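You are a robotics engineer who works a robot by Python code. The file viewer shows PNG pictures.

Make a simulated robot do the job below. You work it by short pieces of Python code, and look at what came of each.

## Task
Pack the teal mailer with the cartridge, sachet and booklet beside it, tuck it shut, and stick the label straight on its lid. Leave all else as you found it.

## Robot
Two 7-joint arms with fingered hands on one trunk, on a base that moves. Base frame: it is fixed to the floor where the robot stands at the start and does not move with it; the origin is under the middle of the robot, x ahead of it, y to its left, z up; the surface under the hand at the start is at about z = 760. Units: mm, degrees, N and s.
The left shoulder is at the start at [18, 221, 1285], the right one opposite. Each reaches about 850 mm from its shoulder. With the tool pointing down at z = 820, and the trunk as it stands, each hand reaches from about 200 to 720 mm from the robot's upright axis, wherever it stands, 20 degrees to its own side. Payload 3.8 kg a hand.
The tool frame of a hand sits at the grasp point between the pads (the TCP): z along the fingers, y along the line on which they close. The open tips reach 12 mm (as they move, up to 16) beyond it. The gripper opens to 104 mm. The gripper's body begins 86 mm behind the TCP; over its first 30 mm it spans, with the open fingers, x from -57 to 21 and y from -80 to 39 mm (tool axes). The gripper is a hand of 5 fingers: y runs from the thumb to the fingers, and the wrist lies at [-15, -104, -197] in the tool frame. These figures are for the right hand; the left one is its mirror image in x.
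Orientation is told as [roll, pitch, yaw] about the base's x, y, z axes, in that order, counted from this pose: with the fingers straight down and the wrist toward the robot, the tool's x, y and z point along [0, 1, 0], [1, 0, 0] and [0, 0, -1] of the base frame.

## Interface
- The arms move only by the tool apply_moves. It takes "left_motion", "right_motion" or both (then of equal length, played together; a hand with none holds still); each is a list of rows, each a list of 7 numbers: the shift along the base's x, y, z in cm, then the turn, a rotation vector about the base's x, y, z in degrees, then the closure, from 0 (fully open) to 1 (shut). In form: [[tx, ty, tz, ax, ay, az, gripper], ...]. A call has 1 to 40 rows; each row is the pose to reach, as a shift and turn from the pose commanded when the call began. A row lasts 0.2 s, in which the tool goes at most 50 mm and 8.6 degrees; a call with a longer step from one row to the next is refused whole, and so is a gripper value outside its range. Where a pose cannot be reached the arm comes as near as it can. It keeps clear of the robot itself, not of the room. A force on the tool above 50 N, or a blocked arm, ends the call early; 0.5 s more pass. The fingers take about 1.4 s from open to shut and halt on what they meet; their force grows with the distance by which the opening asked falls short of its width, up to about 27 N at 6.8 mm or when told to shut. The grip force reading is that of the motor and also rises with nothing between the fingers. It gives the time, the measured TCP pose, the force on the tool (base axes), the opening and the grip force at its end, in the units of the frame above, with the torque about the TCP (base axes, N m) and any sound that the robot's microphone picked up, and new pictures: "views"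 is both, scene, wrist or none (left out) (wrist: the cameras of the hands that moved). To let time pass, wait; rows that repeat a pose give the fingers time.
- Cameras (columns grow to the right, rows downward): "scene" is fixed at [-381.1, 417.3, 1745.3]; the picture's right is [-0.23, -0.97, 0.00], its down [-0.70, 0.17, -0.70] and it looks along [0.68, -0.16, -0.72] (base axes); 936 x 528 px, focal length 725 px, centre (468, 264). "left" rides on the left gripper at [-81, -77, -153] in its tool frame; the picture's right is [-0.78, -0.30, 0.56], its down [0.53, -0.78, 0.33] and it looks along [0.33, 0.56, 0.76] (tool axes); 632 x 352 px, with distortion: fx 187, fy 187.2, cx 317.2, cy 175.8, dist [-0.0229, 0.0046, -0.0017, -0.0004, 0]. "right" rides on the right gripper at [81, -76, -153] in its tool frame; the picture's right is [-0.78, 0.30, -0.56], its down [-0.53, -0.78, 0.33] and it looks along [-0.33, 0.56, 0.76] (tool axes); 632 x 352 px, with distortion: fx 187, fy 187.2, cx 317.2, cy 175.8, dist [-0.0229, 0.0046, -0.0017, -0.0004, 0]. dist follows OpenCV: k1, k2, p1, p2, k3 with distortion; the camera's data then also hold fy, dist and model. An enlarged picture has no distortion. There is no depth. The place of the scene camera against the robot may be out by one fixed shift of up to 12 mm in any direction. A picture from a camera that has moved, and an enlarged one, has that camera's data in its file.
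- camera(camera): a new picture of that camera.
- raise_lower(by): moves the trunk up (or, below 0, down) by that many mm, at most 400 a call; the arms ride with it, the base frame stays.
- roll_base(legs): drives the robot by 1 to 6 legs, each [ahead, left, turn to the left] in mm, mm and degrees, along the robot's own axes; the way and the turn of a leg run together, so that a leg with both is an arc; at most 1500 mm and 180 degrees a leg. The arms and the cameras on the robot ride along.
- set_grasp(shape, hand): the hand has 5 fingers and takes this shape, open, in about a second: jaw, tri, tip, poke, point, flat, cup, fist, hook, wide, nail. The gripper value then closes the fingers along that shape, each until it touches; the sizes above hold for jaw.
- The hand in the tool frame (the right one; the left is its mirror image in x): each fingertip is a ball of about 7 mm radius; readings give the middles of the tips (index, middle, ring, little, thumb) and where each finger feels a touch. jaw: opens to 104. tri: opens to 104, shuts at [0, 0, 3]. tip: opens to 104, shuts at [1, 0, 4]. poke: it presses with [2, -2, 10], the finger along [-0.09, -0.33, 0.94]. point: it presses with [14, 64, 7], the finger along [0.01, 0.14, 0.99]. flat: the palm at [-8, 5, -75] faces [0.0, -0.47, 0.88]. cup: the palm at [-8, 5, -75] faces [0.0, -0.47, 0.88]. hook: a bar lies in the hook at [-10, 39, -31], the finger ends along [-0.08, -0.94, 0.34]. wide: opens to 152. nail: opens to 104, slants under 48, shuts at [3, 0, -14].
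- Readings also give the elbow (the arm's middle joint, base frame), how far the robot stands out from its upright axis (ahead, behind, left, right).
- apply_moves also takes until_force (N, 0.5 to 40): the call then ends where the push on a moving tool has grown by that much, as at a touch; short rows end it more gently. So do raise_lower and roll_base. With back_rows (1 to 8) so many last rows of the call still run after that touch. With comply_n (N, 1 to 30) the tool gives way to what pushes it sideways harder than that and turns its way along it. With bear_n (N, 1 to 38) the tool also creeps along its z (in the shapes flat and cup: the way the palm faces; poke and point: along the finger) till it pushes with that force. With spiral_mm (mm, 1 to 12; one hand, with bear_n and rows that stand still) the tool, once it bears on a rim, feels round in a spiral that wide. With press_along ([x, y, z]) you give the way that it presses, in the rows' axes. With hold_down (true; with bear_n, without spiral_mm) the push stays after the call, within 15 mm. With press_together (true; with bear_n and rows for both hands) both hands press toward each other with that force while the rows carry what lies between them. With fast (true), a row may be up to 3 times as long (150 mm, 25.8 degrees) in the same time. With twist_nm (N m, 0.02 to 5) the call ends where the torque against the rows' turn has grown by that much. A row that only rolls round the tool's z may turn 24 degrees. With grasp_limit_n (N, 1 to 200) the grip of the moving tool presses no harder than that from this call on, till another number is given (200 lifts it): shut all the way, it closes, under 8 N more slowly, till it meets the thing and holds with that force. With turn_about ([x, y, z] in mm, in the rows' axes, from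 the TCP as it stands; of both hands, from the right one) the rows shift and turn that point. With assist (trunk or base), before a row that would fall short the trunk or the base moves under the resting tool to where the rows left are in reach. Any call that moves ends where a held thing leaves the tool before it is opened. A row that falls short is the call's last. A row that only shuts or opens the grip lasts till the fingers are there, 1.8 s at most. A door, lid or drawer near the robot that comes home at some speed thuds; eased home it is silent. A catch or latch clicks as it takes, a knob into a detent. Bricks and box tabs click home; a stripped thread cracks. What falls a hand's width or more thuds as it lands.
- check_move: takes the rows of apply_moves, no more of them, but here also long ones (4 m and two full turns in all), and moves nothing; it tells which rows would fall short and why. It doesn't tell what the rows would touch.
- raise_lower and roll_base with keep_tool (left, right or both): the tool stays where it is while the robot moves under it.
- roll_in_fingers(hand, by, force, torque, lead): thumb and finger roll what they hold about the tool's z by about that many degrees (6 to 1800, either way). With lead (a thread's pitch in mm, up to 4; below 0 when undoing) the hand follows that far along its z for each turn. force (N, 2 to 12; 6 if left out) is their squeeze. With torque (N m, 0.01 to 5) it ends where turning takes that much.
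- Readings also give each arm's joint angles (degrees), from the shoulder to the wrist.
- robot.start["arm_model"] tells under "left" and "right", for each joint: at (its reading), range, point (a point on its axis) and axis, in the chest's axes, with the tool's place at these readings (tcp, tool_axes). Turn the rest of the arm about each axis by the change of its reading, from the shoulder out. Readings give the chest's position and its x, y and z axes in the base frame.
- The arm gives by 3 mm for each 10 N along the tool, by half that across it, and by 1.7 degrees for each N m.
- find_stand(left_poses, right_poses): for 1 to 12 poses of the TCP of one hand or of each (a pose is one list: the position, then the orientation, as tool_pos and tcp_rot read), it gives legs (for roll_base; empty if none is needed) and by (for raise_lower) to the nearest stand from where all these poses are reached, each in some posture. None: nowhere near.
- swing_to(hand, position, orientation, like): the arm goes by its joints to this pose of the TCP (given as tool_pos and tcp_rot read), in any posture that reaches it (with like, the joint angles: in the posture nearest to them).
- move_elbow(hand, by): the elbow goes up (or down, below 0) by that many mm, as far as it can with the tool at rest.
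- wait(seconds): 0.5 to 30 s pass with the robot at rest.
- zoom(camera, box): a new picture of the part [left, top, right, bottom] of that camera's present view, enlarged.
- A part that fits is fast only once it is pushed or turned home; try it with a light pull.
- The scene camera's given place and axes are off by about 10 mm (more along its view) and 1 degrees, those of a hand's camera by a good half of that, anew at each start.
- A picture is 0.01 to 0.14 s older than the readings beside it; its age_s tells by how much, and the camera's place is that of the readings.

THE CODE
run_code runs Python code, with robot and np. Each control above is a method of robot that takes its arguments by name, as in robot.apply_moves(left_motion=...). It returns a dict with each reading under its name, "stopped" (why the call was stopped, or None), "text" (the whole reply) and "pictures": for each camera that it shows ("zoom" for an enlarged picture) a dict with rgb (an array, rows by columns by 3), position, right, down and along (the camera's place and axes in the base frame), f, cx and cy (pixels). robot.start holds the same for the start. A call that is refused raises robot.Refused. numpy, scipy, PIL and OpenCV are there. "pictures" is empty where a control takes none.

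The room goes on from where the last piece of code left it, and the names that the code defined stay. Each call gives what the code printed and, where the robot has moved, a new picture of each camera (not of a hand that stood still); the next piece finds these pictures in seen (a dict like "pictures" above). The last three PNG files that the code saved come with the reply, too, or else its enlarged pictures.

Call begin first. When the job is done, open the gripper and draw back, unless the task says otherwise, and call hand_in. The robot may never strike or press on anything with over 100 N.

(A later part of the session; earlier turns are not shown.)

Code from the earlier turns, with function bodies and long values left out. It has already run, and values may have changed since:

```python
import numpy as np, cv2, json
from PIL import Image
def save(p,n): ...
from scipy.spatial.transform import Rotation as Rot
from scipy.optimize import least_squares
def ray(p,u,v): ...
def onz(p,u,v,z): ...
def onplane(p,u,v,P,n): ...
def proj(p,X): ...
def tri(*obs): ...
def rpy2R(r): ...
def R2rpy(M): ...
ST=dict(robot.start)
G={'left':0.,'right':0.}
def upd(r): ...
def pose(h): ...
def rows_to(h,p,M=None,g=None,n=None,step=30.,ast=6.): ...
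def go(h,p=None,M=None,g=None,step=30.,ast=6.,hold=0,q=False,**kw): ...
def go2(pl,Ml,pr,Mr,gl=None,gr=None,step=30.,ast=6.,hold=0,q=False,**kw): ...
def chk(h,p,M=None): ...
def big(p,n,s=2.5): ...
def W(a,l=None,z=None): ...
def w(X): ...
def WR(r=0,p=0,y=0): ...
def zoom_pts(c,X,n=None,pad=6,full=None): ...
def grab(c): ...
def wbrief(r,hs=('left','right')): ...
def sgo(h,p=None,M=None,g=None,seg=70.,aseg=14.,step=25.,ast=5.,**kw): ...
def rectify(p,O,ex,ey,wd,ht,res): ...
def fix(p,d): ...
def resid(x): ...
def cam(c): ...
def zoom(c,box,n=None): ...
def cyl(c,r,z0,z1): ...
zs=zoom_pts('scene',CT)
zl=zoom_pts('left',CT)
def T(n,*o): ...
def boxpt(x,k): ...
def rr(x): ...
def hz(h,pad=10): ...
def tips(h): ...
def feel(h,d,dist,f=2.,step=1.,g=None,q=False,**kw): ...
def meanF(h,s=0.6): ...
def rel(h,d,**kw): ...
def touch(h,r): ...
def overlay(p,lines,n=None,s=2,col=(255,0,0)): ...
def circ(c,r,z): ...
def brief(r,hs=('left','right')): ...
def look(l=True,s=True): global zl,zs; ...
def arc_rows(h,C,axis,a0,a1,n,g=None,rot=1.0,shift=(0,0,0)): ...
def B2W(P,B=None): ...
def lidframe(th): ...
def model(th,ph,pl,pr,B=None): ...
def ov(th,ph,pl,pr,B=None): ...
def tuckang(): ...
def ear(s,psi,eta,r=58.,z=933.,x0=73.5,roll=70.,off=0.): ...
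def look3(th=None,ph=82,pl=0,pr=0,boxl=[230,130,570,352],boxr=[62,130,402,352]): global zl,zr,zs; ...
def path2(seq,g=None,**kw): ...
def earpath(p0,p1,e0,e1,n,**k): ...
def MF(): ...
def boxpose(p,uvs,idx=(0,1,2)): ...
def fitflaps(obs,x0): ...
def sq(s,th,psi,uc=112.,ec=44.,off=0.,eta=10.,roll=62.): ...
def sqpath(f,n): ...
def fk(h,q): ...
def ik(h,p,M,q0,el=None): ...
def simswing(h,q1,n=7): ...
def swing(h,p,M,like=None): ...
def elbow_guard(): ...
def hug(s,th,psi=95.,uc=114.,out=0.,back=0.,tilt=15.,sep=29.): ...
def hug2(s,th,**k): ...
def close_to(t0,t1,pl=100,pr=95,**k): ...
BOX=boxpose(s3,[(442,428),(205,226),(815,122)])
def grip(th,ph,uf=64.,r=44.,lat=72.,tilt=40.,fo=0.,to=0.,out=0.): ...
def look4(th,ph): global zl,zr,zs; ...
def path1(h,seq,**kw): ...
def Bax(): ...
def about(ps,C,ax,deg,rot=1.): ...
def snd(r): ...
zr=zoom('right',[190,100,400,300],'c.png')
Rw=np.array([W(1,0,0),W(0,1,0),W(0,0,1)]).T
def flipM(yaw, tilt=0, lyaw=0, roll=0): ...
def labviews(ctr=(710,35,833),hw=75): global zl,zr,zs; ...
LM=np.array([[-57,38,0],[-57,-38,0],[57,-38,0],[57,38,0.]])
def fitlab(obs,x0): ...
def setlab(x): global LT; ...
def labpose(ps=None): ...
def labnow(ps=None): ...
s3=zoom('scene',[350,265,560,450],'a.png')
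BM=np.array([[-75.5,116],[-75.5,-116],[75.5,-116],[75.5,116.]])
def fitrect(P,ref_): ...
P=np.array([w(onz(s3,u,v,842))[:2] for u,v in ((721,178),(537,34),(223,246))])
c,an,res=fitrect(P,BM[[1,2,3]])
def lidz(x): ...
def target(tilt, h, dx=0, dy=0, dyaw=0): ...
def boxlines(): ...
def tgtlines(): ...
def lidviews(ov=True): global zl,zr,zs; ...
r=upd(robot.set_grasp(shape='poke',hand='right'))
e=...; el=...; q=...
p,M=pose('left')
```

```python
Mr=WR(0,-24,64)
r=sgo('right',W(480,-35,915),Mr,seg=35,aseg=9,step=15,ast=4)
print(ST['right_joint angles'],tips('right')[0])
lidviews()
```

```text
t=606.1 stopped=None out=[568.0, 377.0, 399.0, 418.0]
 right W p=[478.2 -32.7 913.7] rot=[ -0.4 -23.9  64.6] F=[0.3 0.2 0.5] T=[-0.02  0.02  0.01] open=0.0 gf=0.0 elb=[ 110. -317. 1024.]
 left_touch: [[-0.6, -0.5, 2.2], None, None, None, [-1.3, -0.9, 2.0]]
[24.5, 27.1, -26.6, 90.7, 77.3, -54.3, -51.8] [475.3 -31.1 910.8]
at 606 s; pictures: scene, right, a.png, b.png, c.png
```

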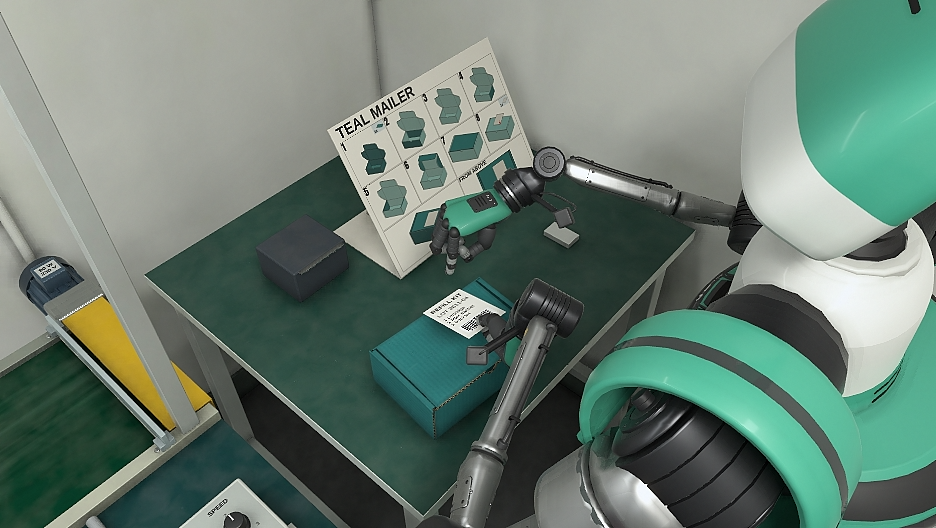

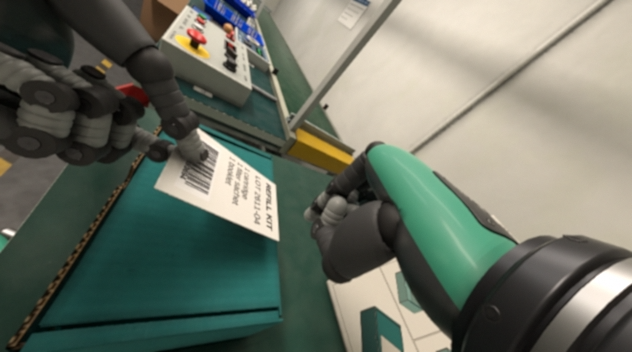

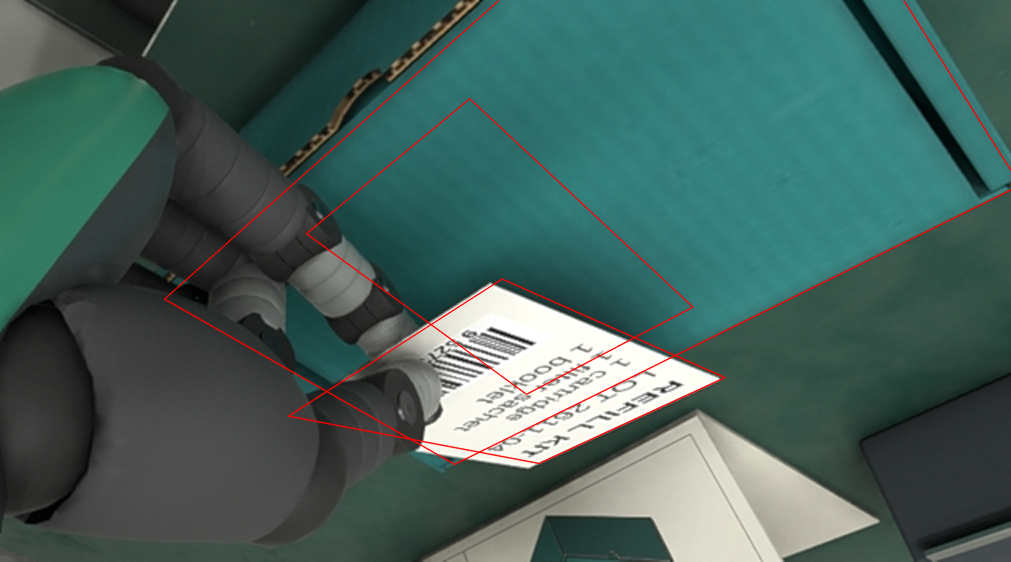

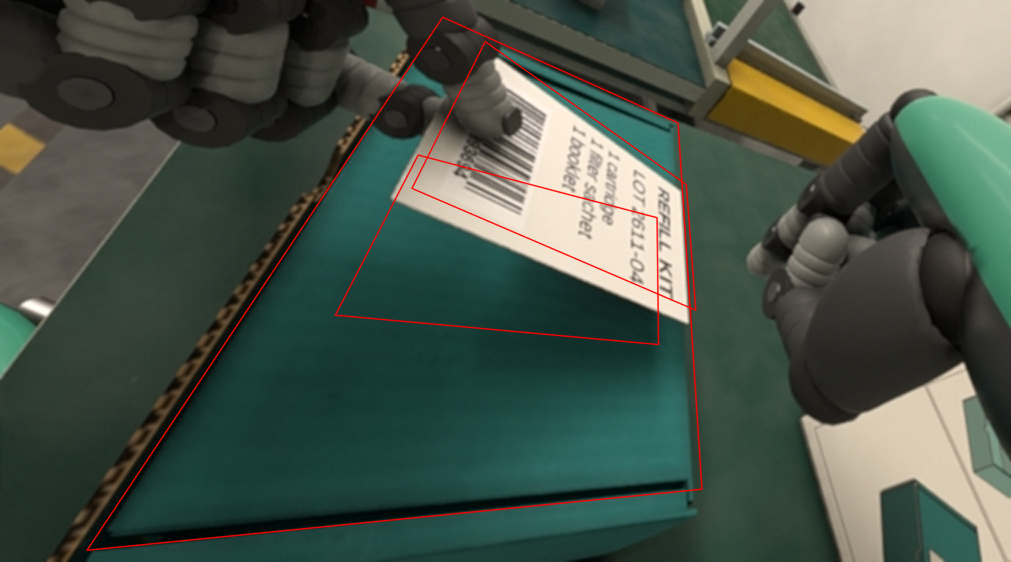

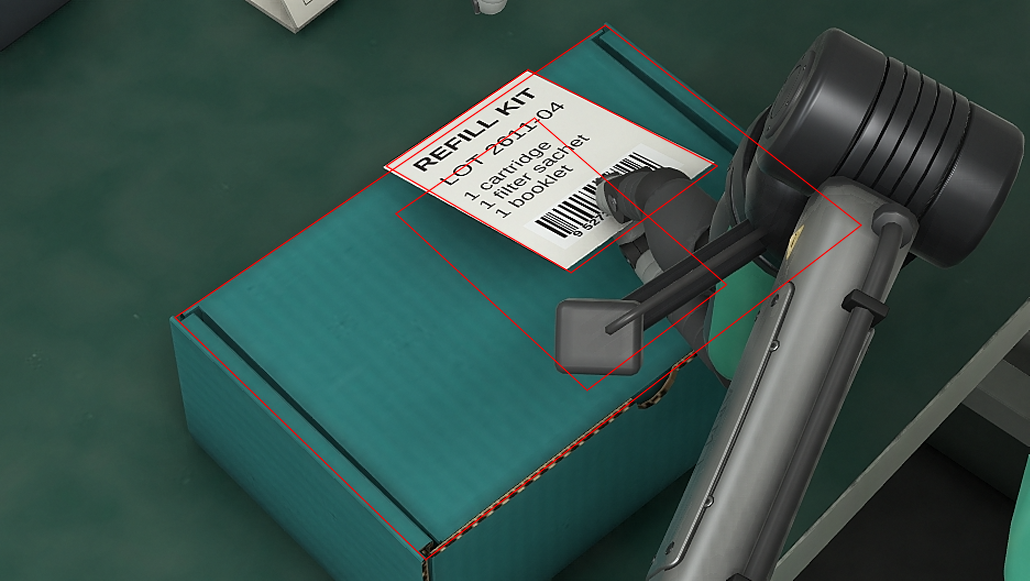

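```python
def crops(c,ptsW,names,fn,half=70,sc=2):
    full=cam(c);out=[];ims=[]
    H_,W_=full['rgb'].shape[:2];bw,bh=W_/6,H_/6
    for X,n in zip(ptsW,names):
        uv=proj(full,W(X)[None])[0]
        if not(0<uv[0]<W_ and 0<uv[1]<H_): continue
        x0=np.clip(uv[0]-bw/2,0,W_-bw);y0=np.clip(uv[1]-bh/2,0,H_-bh)
        z=zoom(c,[x0,y0,x0+bw,y0+bh]);u,v=proj(z,W(X)[None])[0]
        Ma=np.float32([[sc,0,half*sc-u*sc],[0,sc,half*sc-v*sc]])
        im=cv2.warpAffine(z['rgb'],Ma,(2*half*sc,2*half*sc),flags=cv2.INTER_CUBIC)
        im=np.clip((im/255.)**0.75*255,0,255).astype(np.uint8)
        cv2.drawMarker(im,(half*sc,half*sc),(255,0,0),cv2.MARKER_CROSS,8,1)
        cv2.putText(im,n,(4,16),0,0.55,(255,255,0),1);im[:, -1]=255;im[-1]=255
        ims.append(im);out.append((n,z,u,v))
    while len(ims)%4: ims.append(np.zeros_like(ims[0]))
    Image.fromarray(np.vstack([np.hstack(ims[i:i+4]) for i in range(0,len(ims),4)])).save(fn)
    return {n:(z,u,v,i,half,sc) for i,(n,z,u,v) in enumerate(out)}
def pick(C,n,px,py):
    z,u,v,i,half,sc=C[n];s=2*half*sc
    return (z,u+(px-(i%4)*s-s/2)/sc,v+(py-(i//4)*s-s/2)/sc)
names=['L0','L1','L2','L3','B0','B1','B2','B3']
pts=np.r_[labnow()[:4],boxlines()[0][:4]]
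Cl=crops('left',pts,names,'a.png');Cr=crops('right',pts,names,'b.png');Cs=crops('scene',pts,names,'c.png')
```

```text
at 606 s; pictures: a.png, b.png, c.png
```

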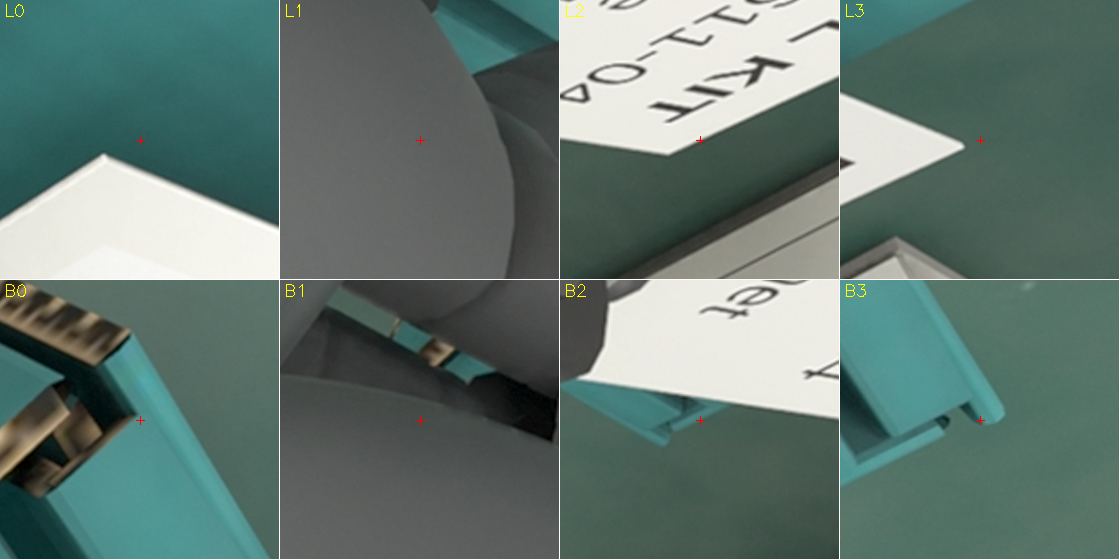

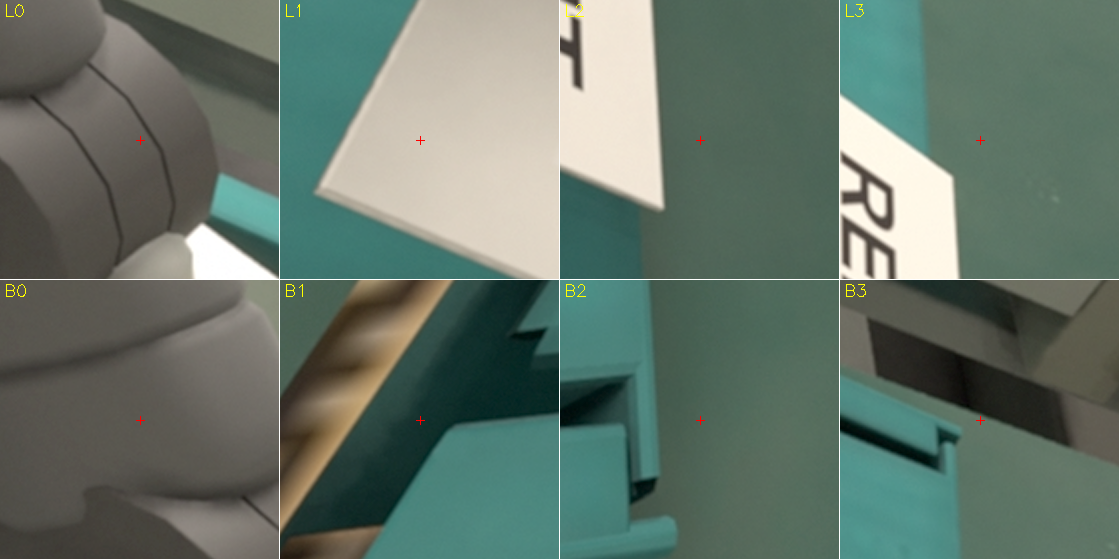

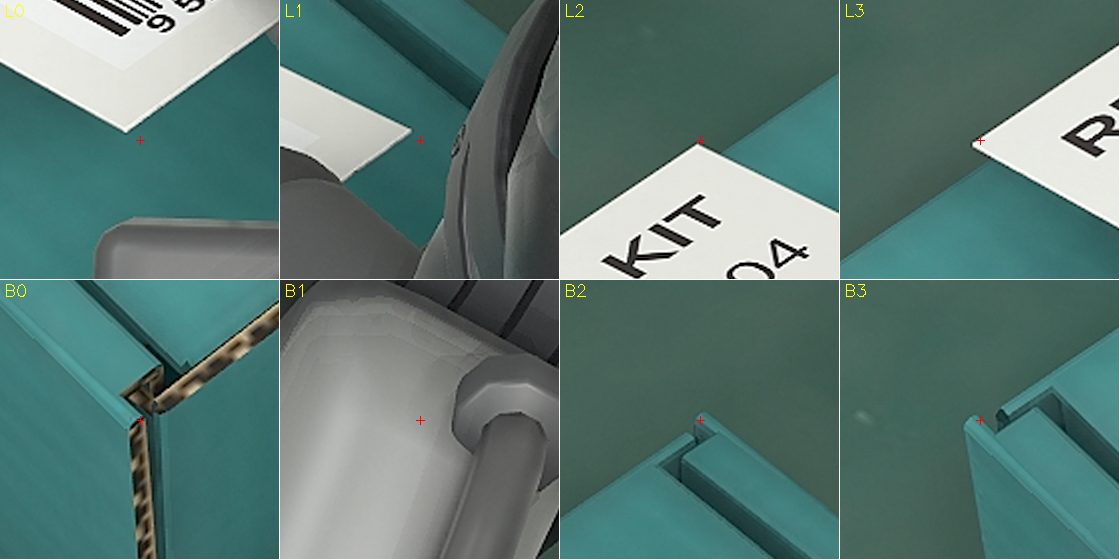

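```python
def bundle(obs,xl0,sig=0.35):
    cams=sorted({o[0]['cam'] for o in obs})
    def camcorr(pic,d):
        Rm=Rot.from_rotvec(d[3:],degrees=True).as_matrix();q=dict(pic)
        q['position']=np.array(pic['position'])+d[:3]
        for k in('right','down','along'):q[k]=Rm@np.array(pic[k])
        return q
    def pts_(x):
        Lp=x[:3]+Rot.from_rotvec(x[3:6],degrees=True).apply(LM*[x[12]/57,x[13]/38,1])
        Bp=B2W(np.c_[np.sign(BM)*[x[9],x[10]],np.full(4,x[11])],dict(a=x[6],l=x[7],yaw=x[8]))
        return {**{f'L{i}':Lp[i] for i in range(4)},**{f'B{i}':Bp[i] for i in range(4)}}
    def f(x):
        P=pts_(x);e=[]
        for pic,u,v,n in obs:
            k=cams.index(pic['cam']);pc=camcorr(pic,x[14+6*k:20+6*k]);X=W(P[n])
            e+=list((proj(pc,X[None])[0]-[u,v])*np.linalg.norm(X-pc['position'])/pic['f']/sig)
        for k,c in enumerate(cams):
            d=x[14+6*k:20+6*k];e+=list(d[:3]/(4 if c=='scene' else 2.5))+list(d[3:]/(0.2 if c=='scene' else 0.5))
        e+=[(x[9]-75.5)/3,(x[10]-117)/3,(x[11]-841)/2,(x[12]-57)/1,(x[13]-38)/1]
        return np.array(e)
    x0=np.r_[xl0,BOX['a'],BOX['l'],BOX['yaw'],75.5,117,842,57,38,np.zeros(6*len(cams))]
    s=least_squares(f,x0);x=s.x
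    print('res mm',(s.fun[:2*len(obs)]*sig).round(1));print('box',x[6:12].round(2),'label half',x[12:14].round(1))
    for k,c in enumerate(cams):print(c,x[14+6*k:20+6*k].round(1))
    Rb=Rot.from_euler('z',x[8],degrees=True);Rl=Rb.inv()*Rot.from_rotvec(x[3:6],degrees=True)
    P=pts_(x);rel_=Rb.inv().apply(np.array([P[f'L{i}'] for i in range(4)])-[x[6],x[7],0])
    print('label in box frame',rel_.round(1).tolist(),'rpy',Rl.as_euler('xyz',degrees=True).round(2))
    cov=np.linalg.inv(s.jac.T@s.jac);v=np.zeros(len(x));v[5]=1;v[8]=-1;print('sd yaw',np.sqrt(v@cov@v).round(2))
    return x
def O(C,d): return [(*pick(C,n,*uv),n) for n,uv in d.items()]
obs=O(Cl,dict(L0=(104,156),L2=(668,154),L3=(965,146),B0=(128,335),B2=(665,443),B3=(1001,415)))+O(Cr,dict(L1=(318,188),L2=(664,208),L3=(952,177),B2=(673,525),B3=(959,433)))+O(Cs,dict(L0=(126,130),L1=(410,130),L2=(697,144),L3=(974,145),B0=(134,423),B2=(703,414),B3=(969,419)))
def labx():
    c,Rl=labpose();return np.r_[w(c),Rot.from_matrix(Rw.T@Rl).as_rotvec(degrees=True)]
print(labx().round(1))
xb=bundle(obs,labx());print(xb[:6].round(1))
```

```text
[415.1   6.6 889.    0.9  17.1  -7.8]
res mm [ 0.   0.   0.1 -0.2 -0.1 -0.1 -0.1  0.1 -0.1  0.1  0.1  0.   0.   0.  -0.  -0.1 -0.1 -0.   0.   0.   0.1  0.  -0.   0.1  0.1 -0.   0.1 -0.2 -0.1 -0.2 -0.1
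  0.2 -0.1  0.1  0.2  0.1]
box [408.8  23.   -7.8  75.9 117.  842.9] label half [57.1 38.3]
left [ 3.3 -1.2 -3.5  0.   0.3 -0. ]
right [-1.8  2.   0.1  0.2  0.2 -0. ]
scene [-3.6 -2.1  1.3 -0.1  0.  -0.1]
label in box frame [[-49.2, 21.2, 907.2], [-49.6, -55.4, 907.6], [58.8, -56.2, 871.8], [59.2, 20.5, 871.4]] rpy [-0.3 18.3 -0.4]
sd yaw 0.16
[411.2   5.  889.5   1.   18.3  -8.1]
at 606 s; pictures: none, as the robot has not moved
```

```python
BOX.update(a=float(xb[6]),l=float(xb[7]),yaw=float(xb[8]));BM=np.sign(BM)*[75.9,117.];setlab(xb[:6]);Hh,ay,ax=Bax()
def lidz(x): return 843.-(74-x)*0.048
def inbox(P): return Rot.from_euler('z',-BOX['yaw'],degrees=True).apply(np.array(P)-[BOX['a'],BOX['l'],0])
def rep():
    c,Rl=labpose();print('pred',inbox(labnow()[:4]).round(1).tolist(),(Rot.from_euler('z',-BOX['yaw'],degrees=True)*Rot.from_matrix(Rw.T@Rl)).as_euler('xyz',degrees=True).round(2))
p,M=target(17,12);r=go('left',p,M,step=4,ast=1,hold=2);rep()
p,M=target(17,5);r=go('left',p,M,step=2,ast=1,hold=2);rep();snd(r)
lidviews()
```

```text
t=607.7 stopped=None out=[568.0, 377.0, 397.0, 418.0]
 left W p=[366.3   9.1 881.7] rot=[  17.4   67.5 -179.1] F=[0.3 0.1 0.2] T=[-0.01  0.02  0.  ] open=3.2 gf=10.0 elb=[ 123.  360. 1029.]
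 left_touch: [[-0.7, 0.3, 2.7], None, None, None, [-0.3, -1.1, 1.8]]
pred [[-53.1, 17.0, 885.3], [-53.6, -59.0, 885.1], [55.3, -59.6, 851.4], [55.8, 16.4, 851.5]] [ 0.1 17.2 -0.3]
t=608.8 stopped=None out=[568.0, 377.0, 397.0, 418.0]
 left W p=[369.3   9.2 878.1] rot=[  17.3   67.5 -178.6] F=[-0.1  0.9 -0.2] T=[-0.02 -0.03  0.  ] open=3.2 gf=10.1 elb=[ 119.  362. 1025.]
 left_touch: [[-1.6, 0.1, 2.8], None, None, None, [-1.1, -0.8, 2.3]]
pred [[-50.6, 17.4, 881.7], [-50.2, -58.6, 881.5], [58.6, -58.0, 847.7], [58.3, 18.0, 847.9]] [ 0.1 17.2  0.3]
at 609 s; pictures: scene, left, a.png, b.png, c.png
```

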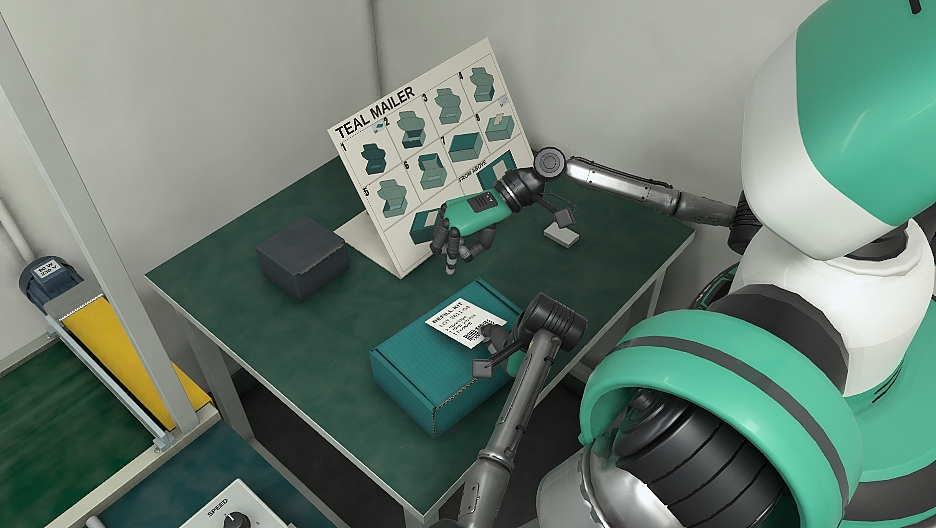

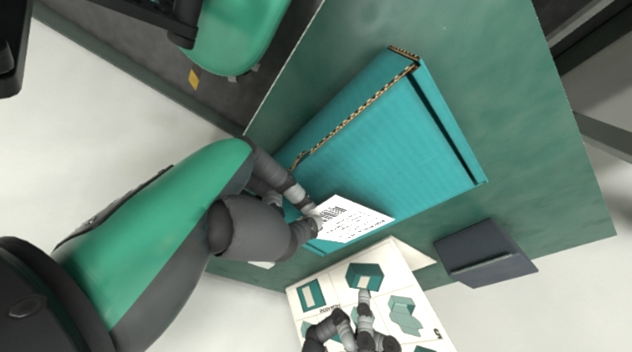

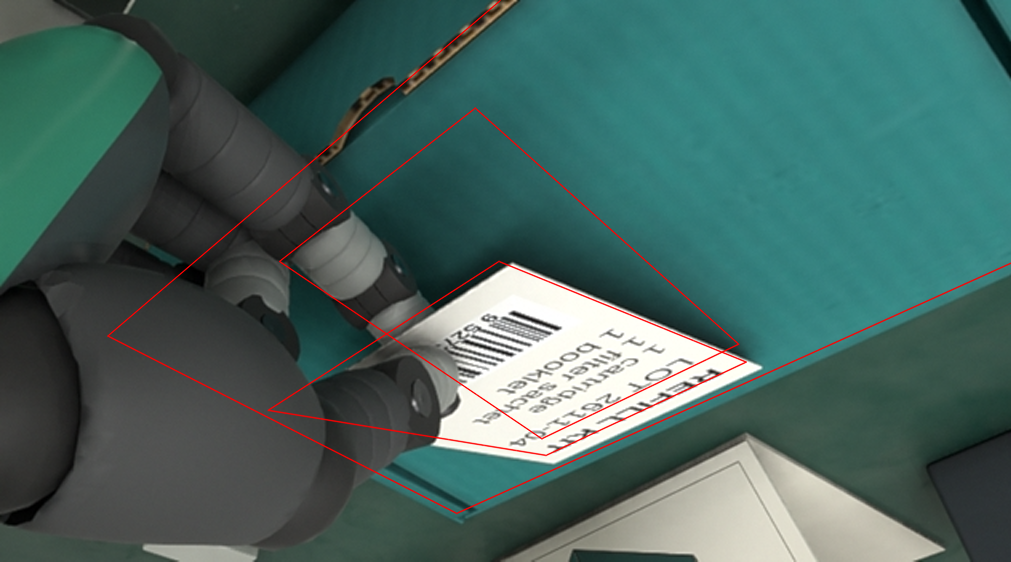

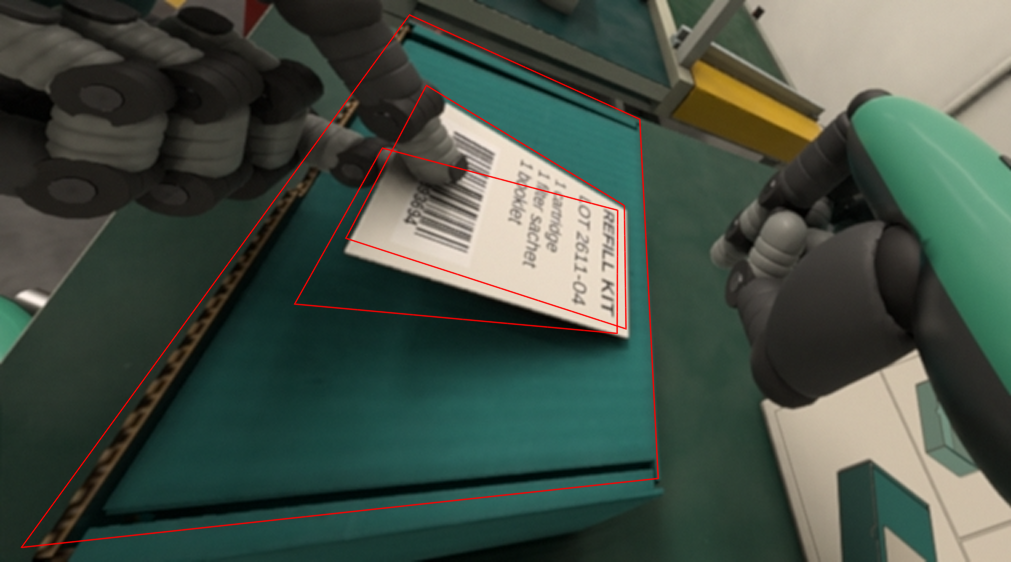

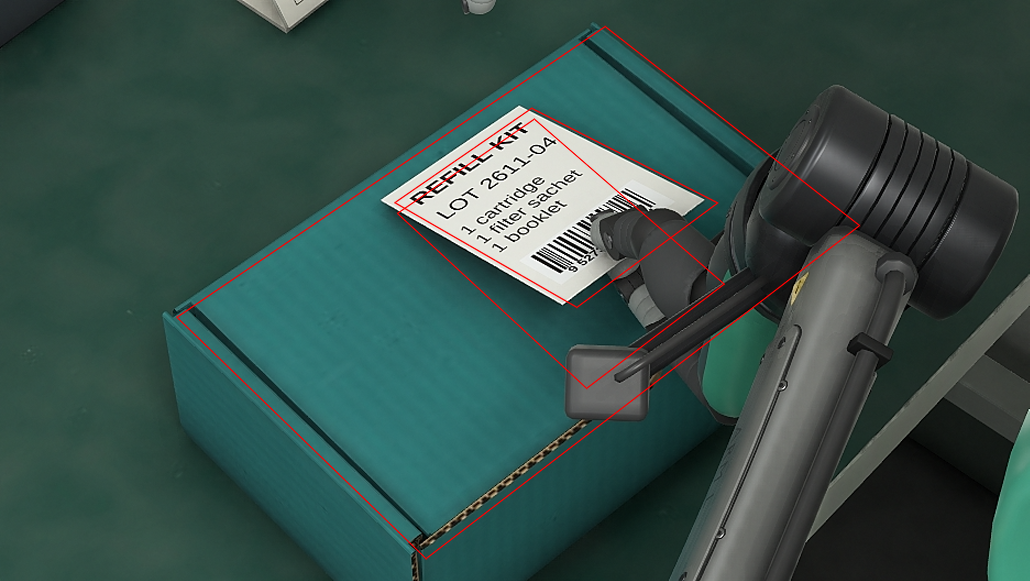

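```python
pts=np.r_[labnow()[:4],boxlines()[0][:4]]
Cl=crops('left',pts,names,'a.png');Cr=crops('right',pts,names,'b.png');Cs=crops('scene',pts,names,'c.png')
```

```text
at 609 s; pictures: a.png, b.png, c.png
```

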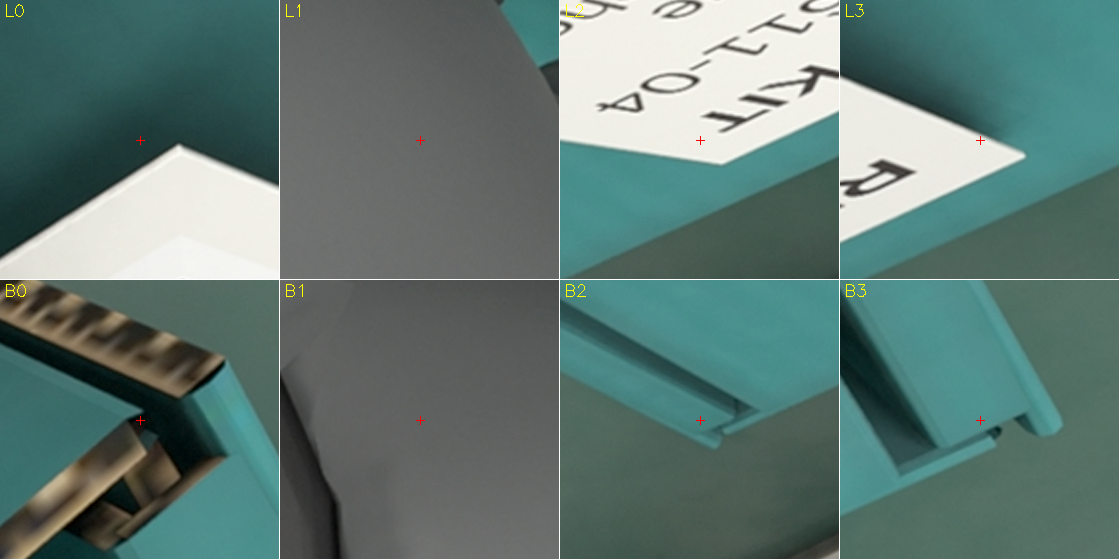

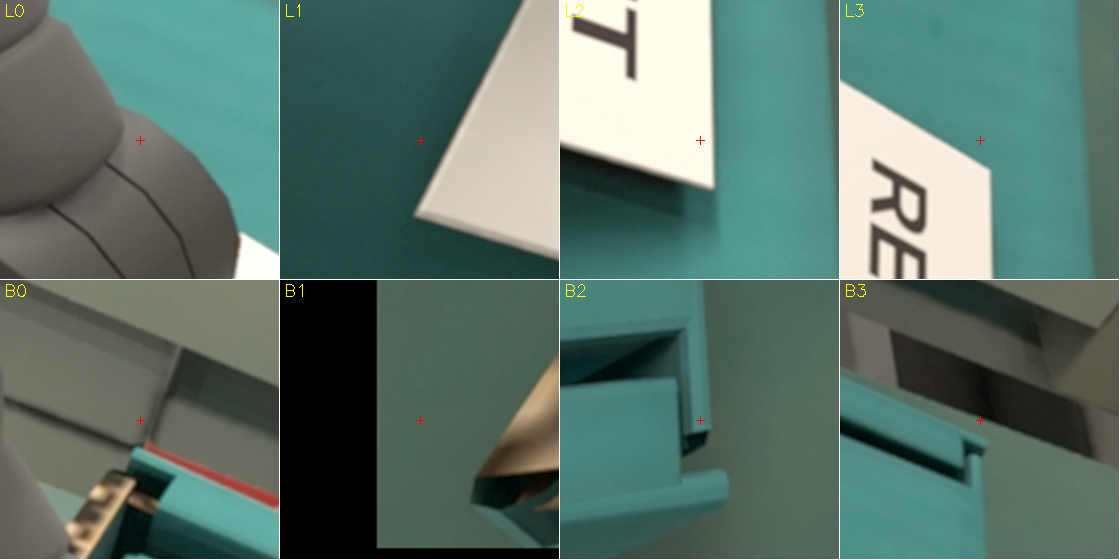

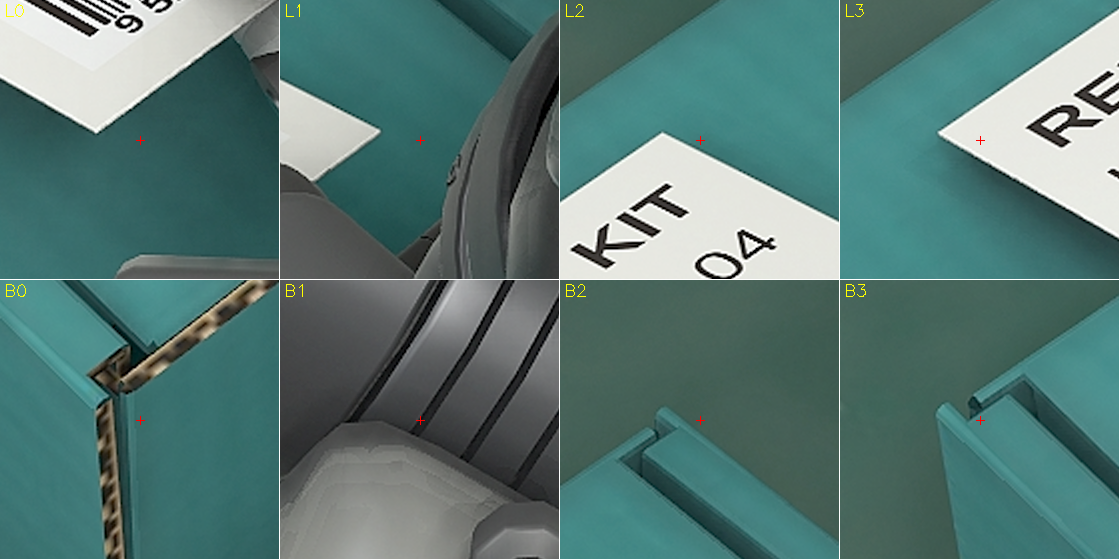

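```python
obs=O(Cl,dict(L0=(180,146),L2=(723,164),L3=(1026,155),B0=(222,358),B2=(716,446),B3=(1059,429)))+O(Cr,dict(L1=(418,212),L2=(714,188),L3=(990,170),B0=(134,450),B1=(474,503),B2=(724,481),B3=(985,444)))+O(Cs,dict(L0=(96,131),L1=(380,130),L2=(662,133),L3=(939,133),B0=(101,402),B2=(664,409),B3=(942,406)))
xb=bundle(obs,labx());print(xb[:6].round(1),labx().round(1))
```

```text
res mm [-0.2 -0.  -0.2 -0.2  0.2 -0.   0.1  0.2  0.1  0.1 -0.   0.   0.4 -0.1 -0.3 -0.2 -0.1  0.2  1.2  0.4 -0.5  1.1 -0.7 -2.4  0.2  0.1  0.1  0.1  0.4  0.1  0.1
 -0.3 -0.2 -0.2 -0.1  0.2 -0.5  0.3  0.2 -0.1]
box [410.3  23.4  -7.9  76.  116.6 842.2] label half [57.6 38.4]
left [ 4.6 -1.8 -4.3  0.1  0.2 -0.1]
right [-3.5  3.1  2.2 -0.1 -0.1 -0.3]
scene [-2.8 -3.5  0.4  0.  -0.  -0. ]
label in box frame [[-51.3, 18.2, 882.2], [-51.2, -58.5, 881.9], [58.7, -58.2, 847.4], [58.5, 18.5, 847.7]] rpy [ 0.2 17.4  0.2]
sd yaw 0.11
[411.2   3.1 864.8   1.4  17.4  -7.7] [410.    2.3 864.7   1.3  17.2  -7.5]
at 609 s; pictures: none, as the robot has not moved
```

```python
d=-1.2*ax+np.array([0,0,-6.0])
rows=[list(d/10*i/6)+[0,0,0,1.] for i in range(1,7)];rows+=[rows[-1]]
r=upd(robot.apply_moves(left_motion=rows));brief(r,('left',));snd(r);rep()
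# right finger
tip_t=np.array(ST['right_fingertips'][0]);print(tip_t)
goal=W(B2W([49,-20,875]))
r=go('right',goal-pose('right')[1]@tip_t,step=8,hold=2);elbow_guard()
print(inbox(tips('right')[0]).round(1))
def lidviews(ov=False):
    global zl,zr,zs
    X=W(np.r_[boxlines()[0],labnow()])
    zs=zoom_pts('scene',X);zr=zoom_pts('right',W(np.r_[tgtlines()[0],labnow()]),pad=35);zl=zoom_pts('left',W(np.r_[tgtlines()[0],labnow()]),pad=25)
    m=[labnow()]+boxlines()+tgtlines() if ov else []
    overlay(zl,m,'a.png',1.6);overlay(zr,m,'b.png',1.6);overlay(zs,m,'c.png',1.1)
lidviews()
```

```text
t=610.3 stopped=None out=[568.0, 377.0, 398.0, 418.0]
 left W p=[366.8  10.8 870.8] rot=[  17.2   67.5 -178.6] F=[ 0.1 -0.3  0.6] T=[-0.02  0.03  0.01] open=3.2 gf=9.7 elb=[ 118.  362. 1024.]
 left_touch: [[-0.6, -0.2, 1.6], None, None, None, [-0.9, -0.9, 1.9]]
pred [[-53.3, 18.7, 874.4], [-52.9, -57.3, 874.2], [56.0, -56.6, 840.4], [55.5, 19.4, 840.6]] [ 0.2 17.2  0.4]
[ 3.3 -1.   2.7]
t=612.2 stopped=None out=[547.0, 377.0, 398.0, 407.0]
 right W p=[457.9  -6.6 880.2] rot=[ -0.5 -23.9  64.5] F=[ 0.9  0.1 -0.1] T=[ 0.02 -0.03 -0.02] open=0.0 gf=0.0 elb=[  94. -306. 1009.]
 left_touch: [[-0.6, 0.1, 2.2], None, None, None, [-1.8, -0.7, 2.1]]
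[ 49.6 -21.5 877.3]
at 612 s; pictures: scene, right, left, a.png, b.png, c.png
```

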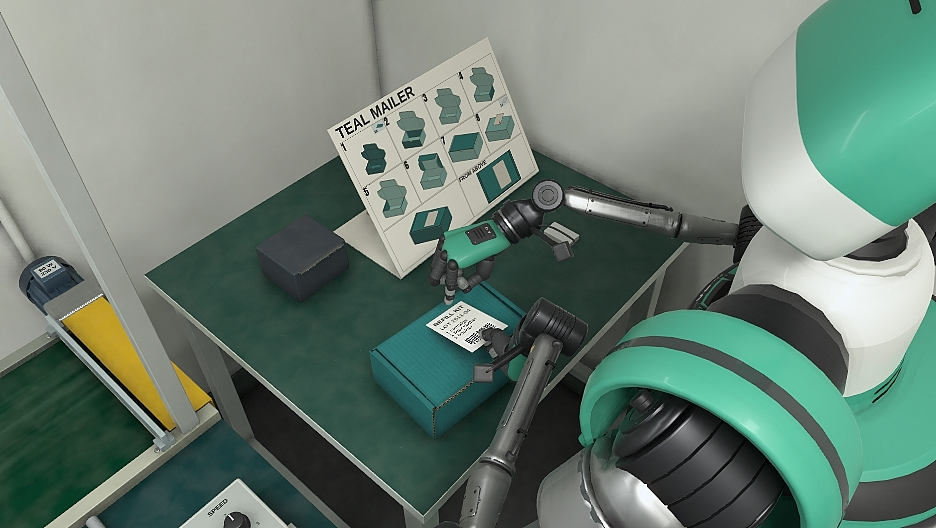

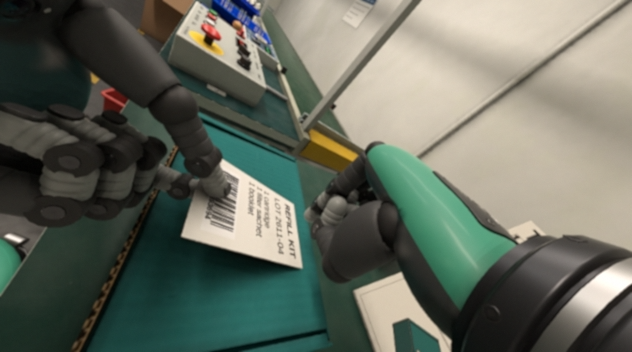

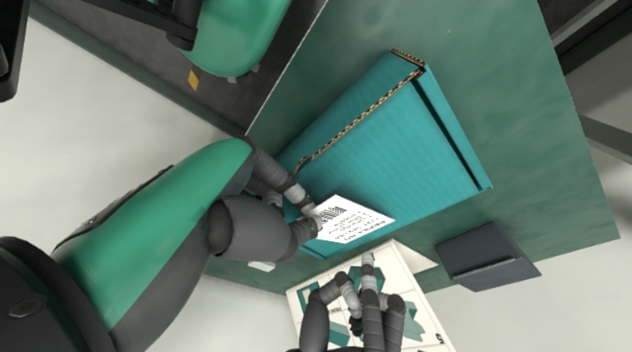

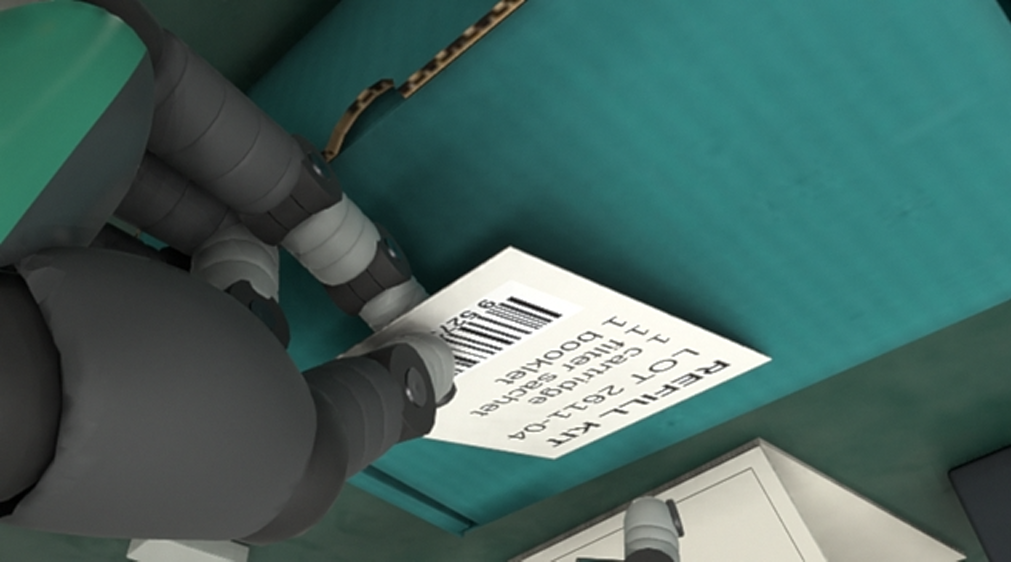

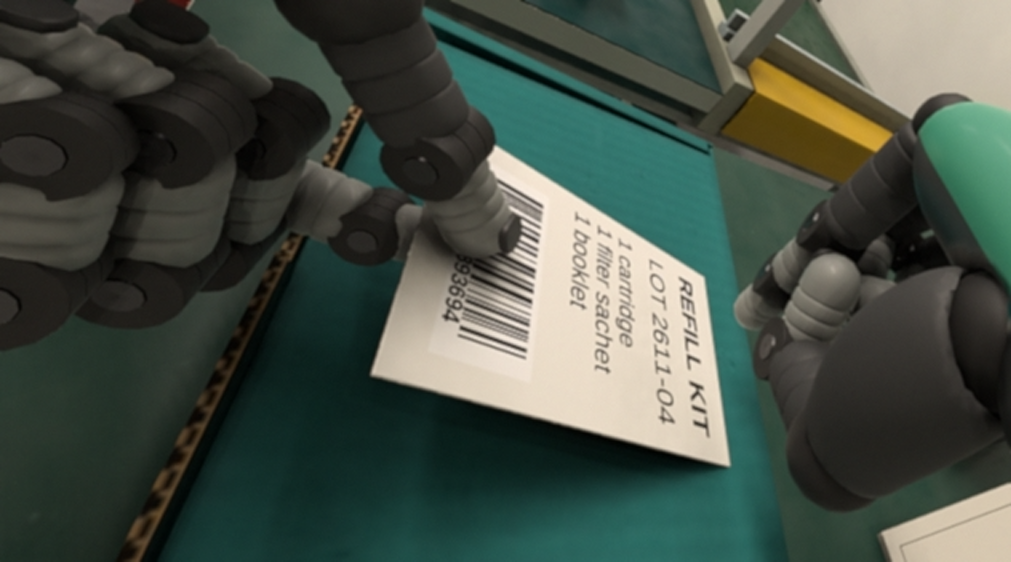

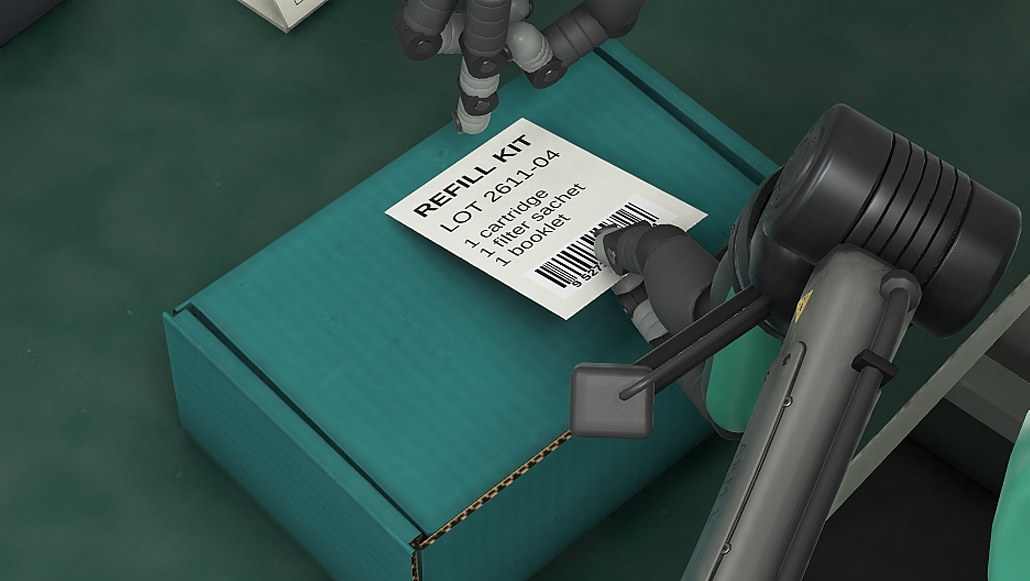

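```python
goal=W(B2W([47.5,-20,858]))
r=go('right',goal-pose('right')[1]@tip_t,step=4,hold=1,until_force=2)
print(inbox(tips('right')[0]).round(1))
r=feel('right',(0,0,-1),10,f=1.5,step=0.5);snd(r)
MF();print(inbox(tips('right')[0]).round(1),[None if t is None else inbox(t).round(1) for t in touch('right',r)])
lidviews()
```

```text
t=613.7 stopped=None out=[545.0, 377.0, 398.0, 402.0]
 right W p=[456.1  -4.  859.8] rot=[ -0.4 -23.9  64.5] F=[ 0.7 -0.3  0. ] T=[-0.01 -0.    0.  ] open=0.0 gf=0.0 elb=[  93. -301. 1008.]
 left_touch: [[-0.8, -0.1, 2.3], None, None, None, [-1.5, -1.3, 2.0]]
[ 47.4 -19.2 856.9]
t=617.4 stopped=stopped in row 16 (right hand): the force on the tool changed by as much as was asked; the commanded pose now lies on the row's line, as far along as the tool got out=[546.0, 377.0, 398.0, 399.0]
 right W p=[456.1  -2.6 852.1] rot=[ -0.4 -23.9  64.6] F=[-0.4 -0.6  1.6] T=[ 0.03 -0.01  0.01] open=0.0 gf=0.0 elb=[  91. -300. 1009.]
 left_touch: [[-0.9, -0.1, 3.7], None, None, None, [-2.3, 0.2, 2.1]]
 right_touch: [[4.1, -1.8, 8.3], None, None, None, None]
 mean F L [ 0.   0.  -0.2] R [ 0.2 -0.1  0.7]
[ 48.9 -18.3 849.3] [array([ 47.1, -15.9, 843.9]), None, None, None, None]
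at 618 s; pictures: scene, right, a.png, b.png, c.png
```

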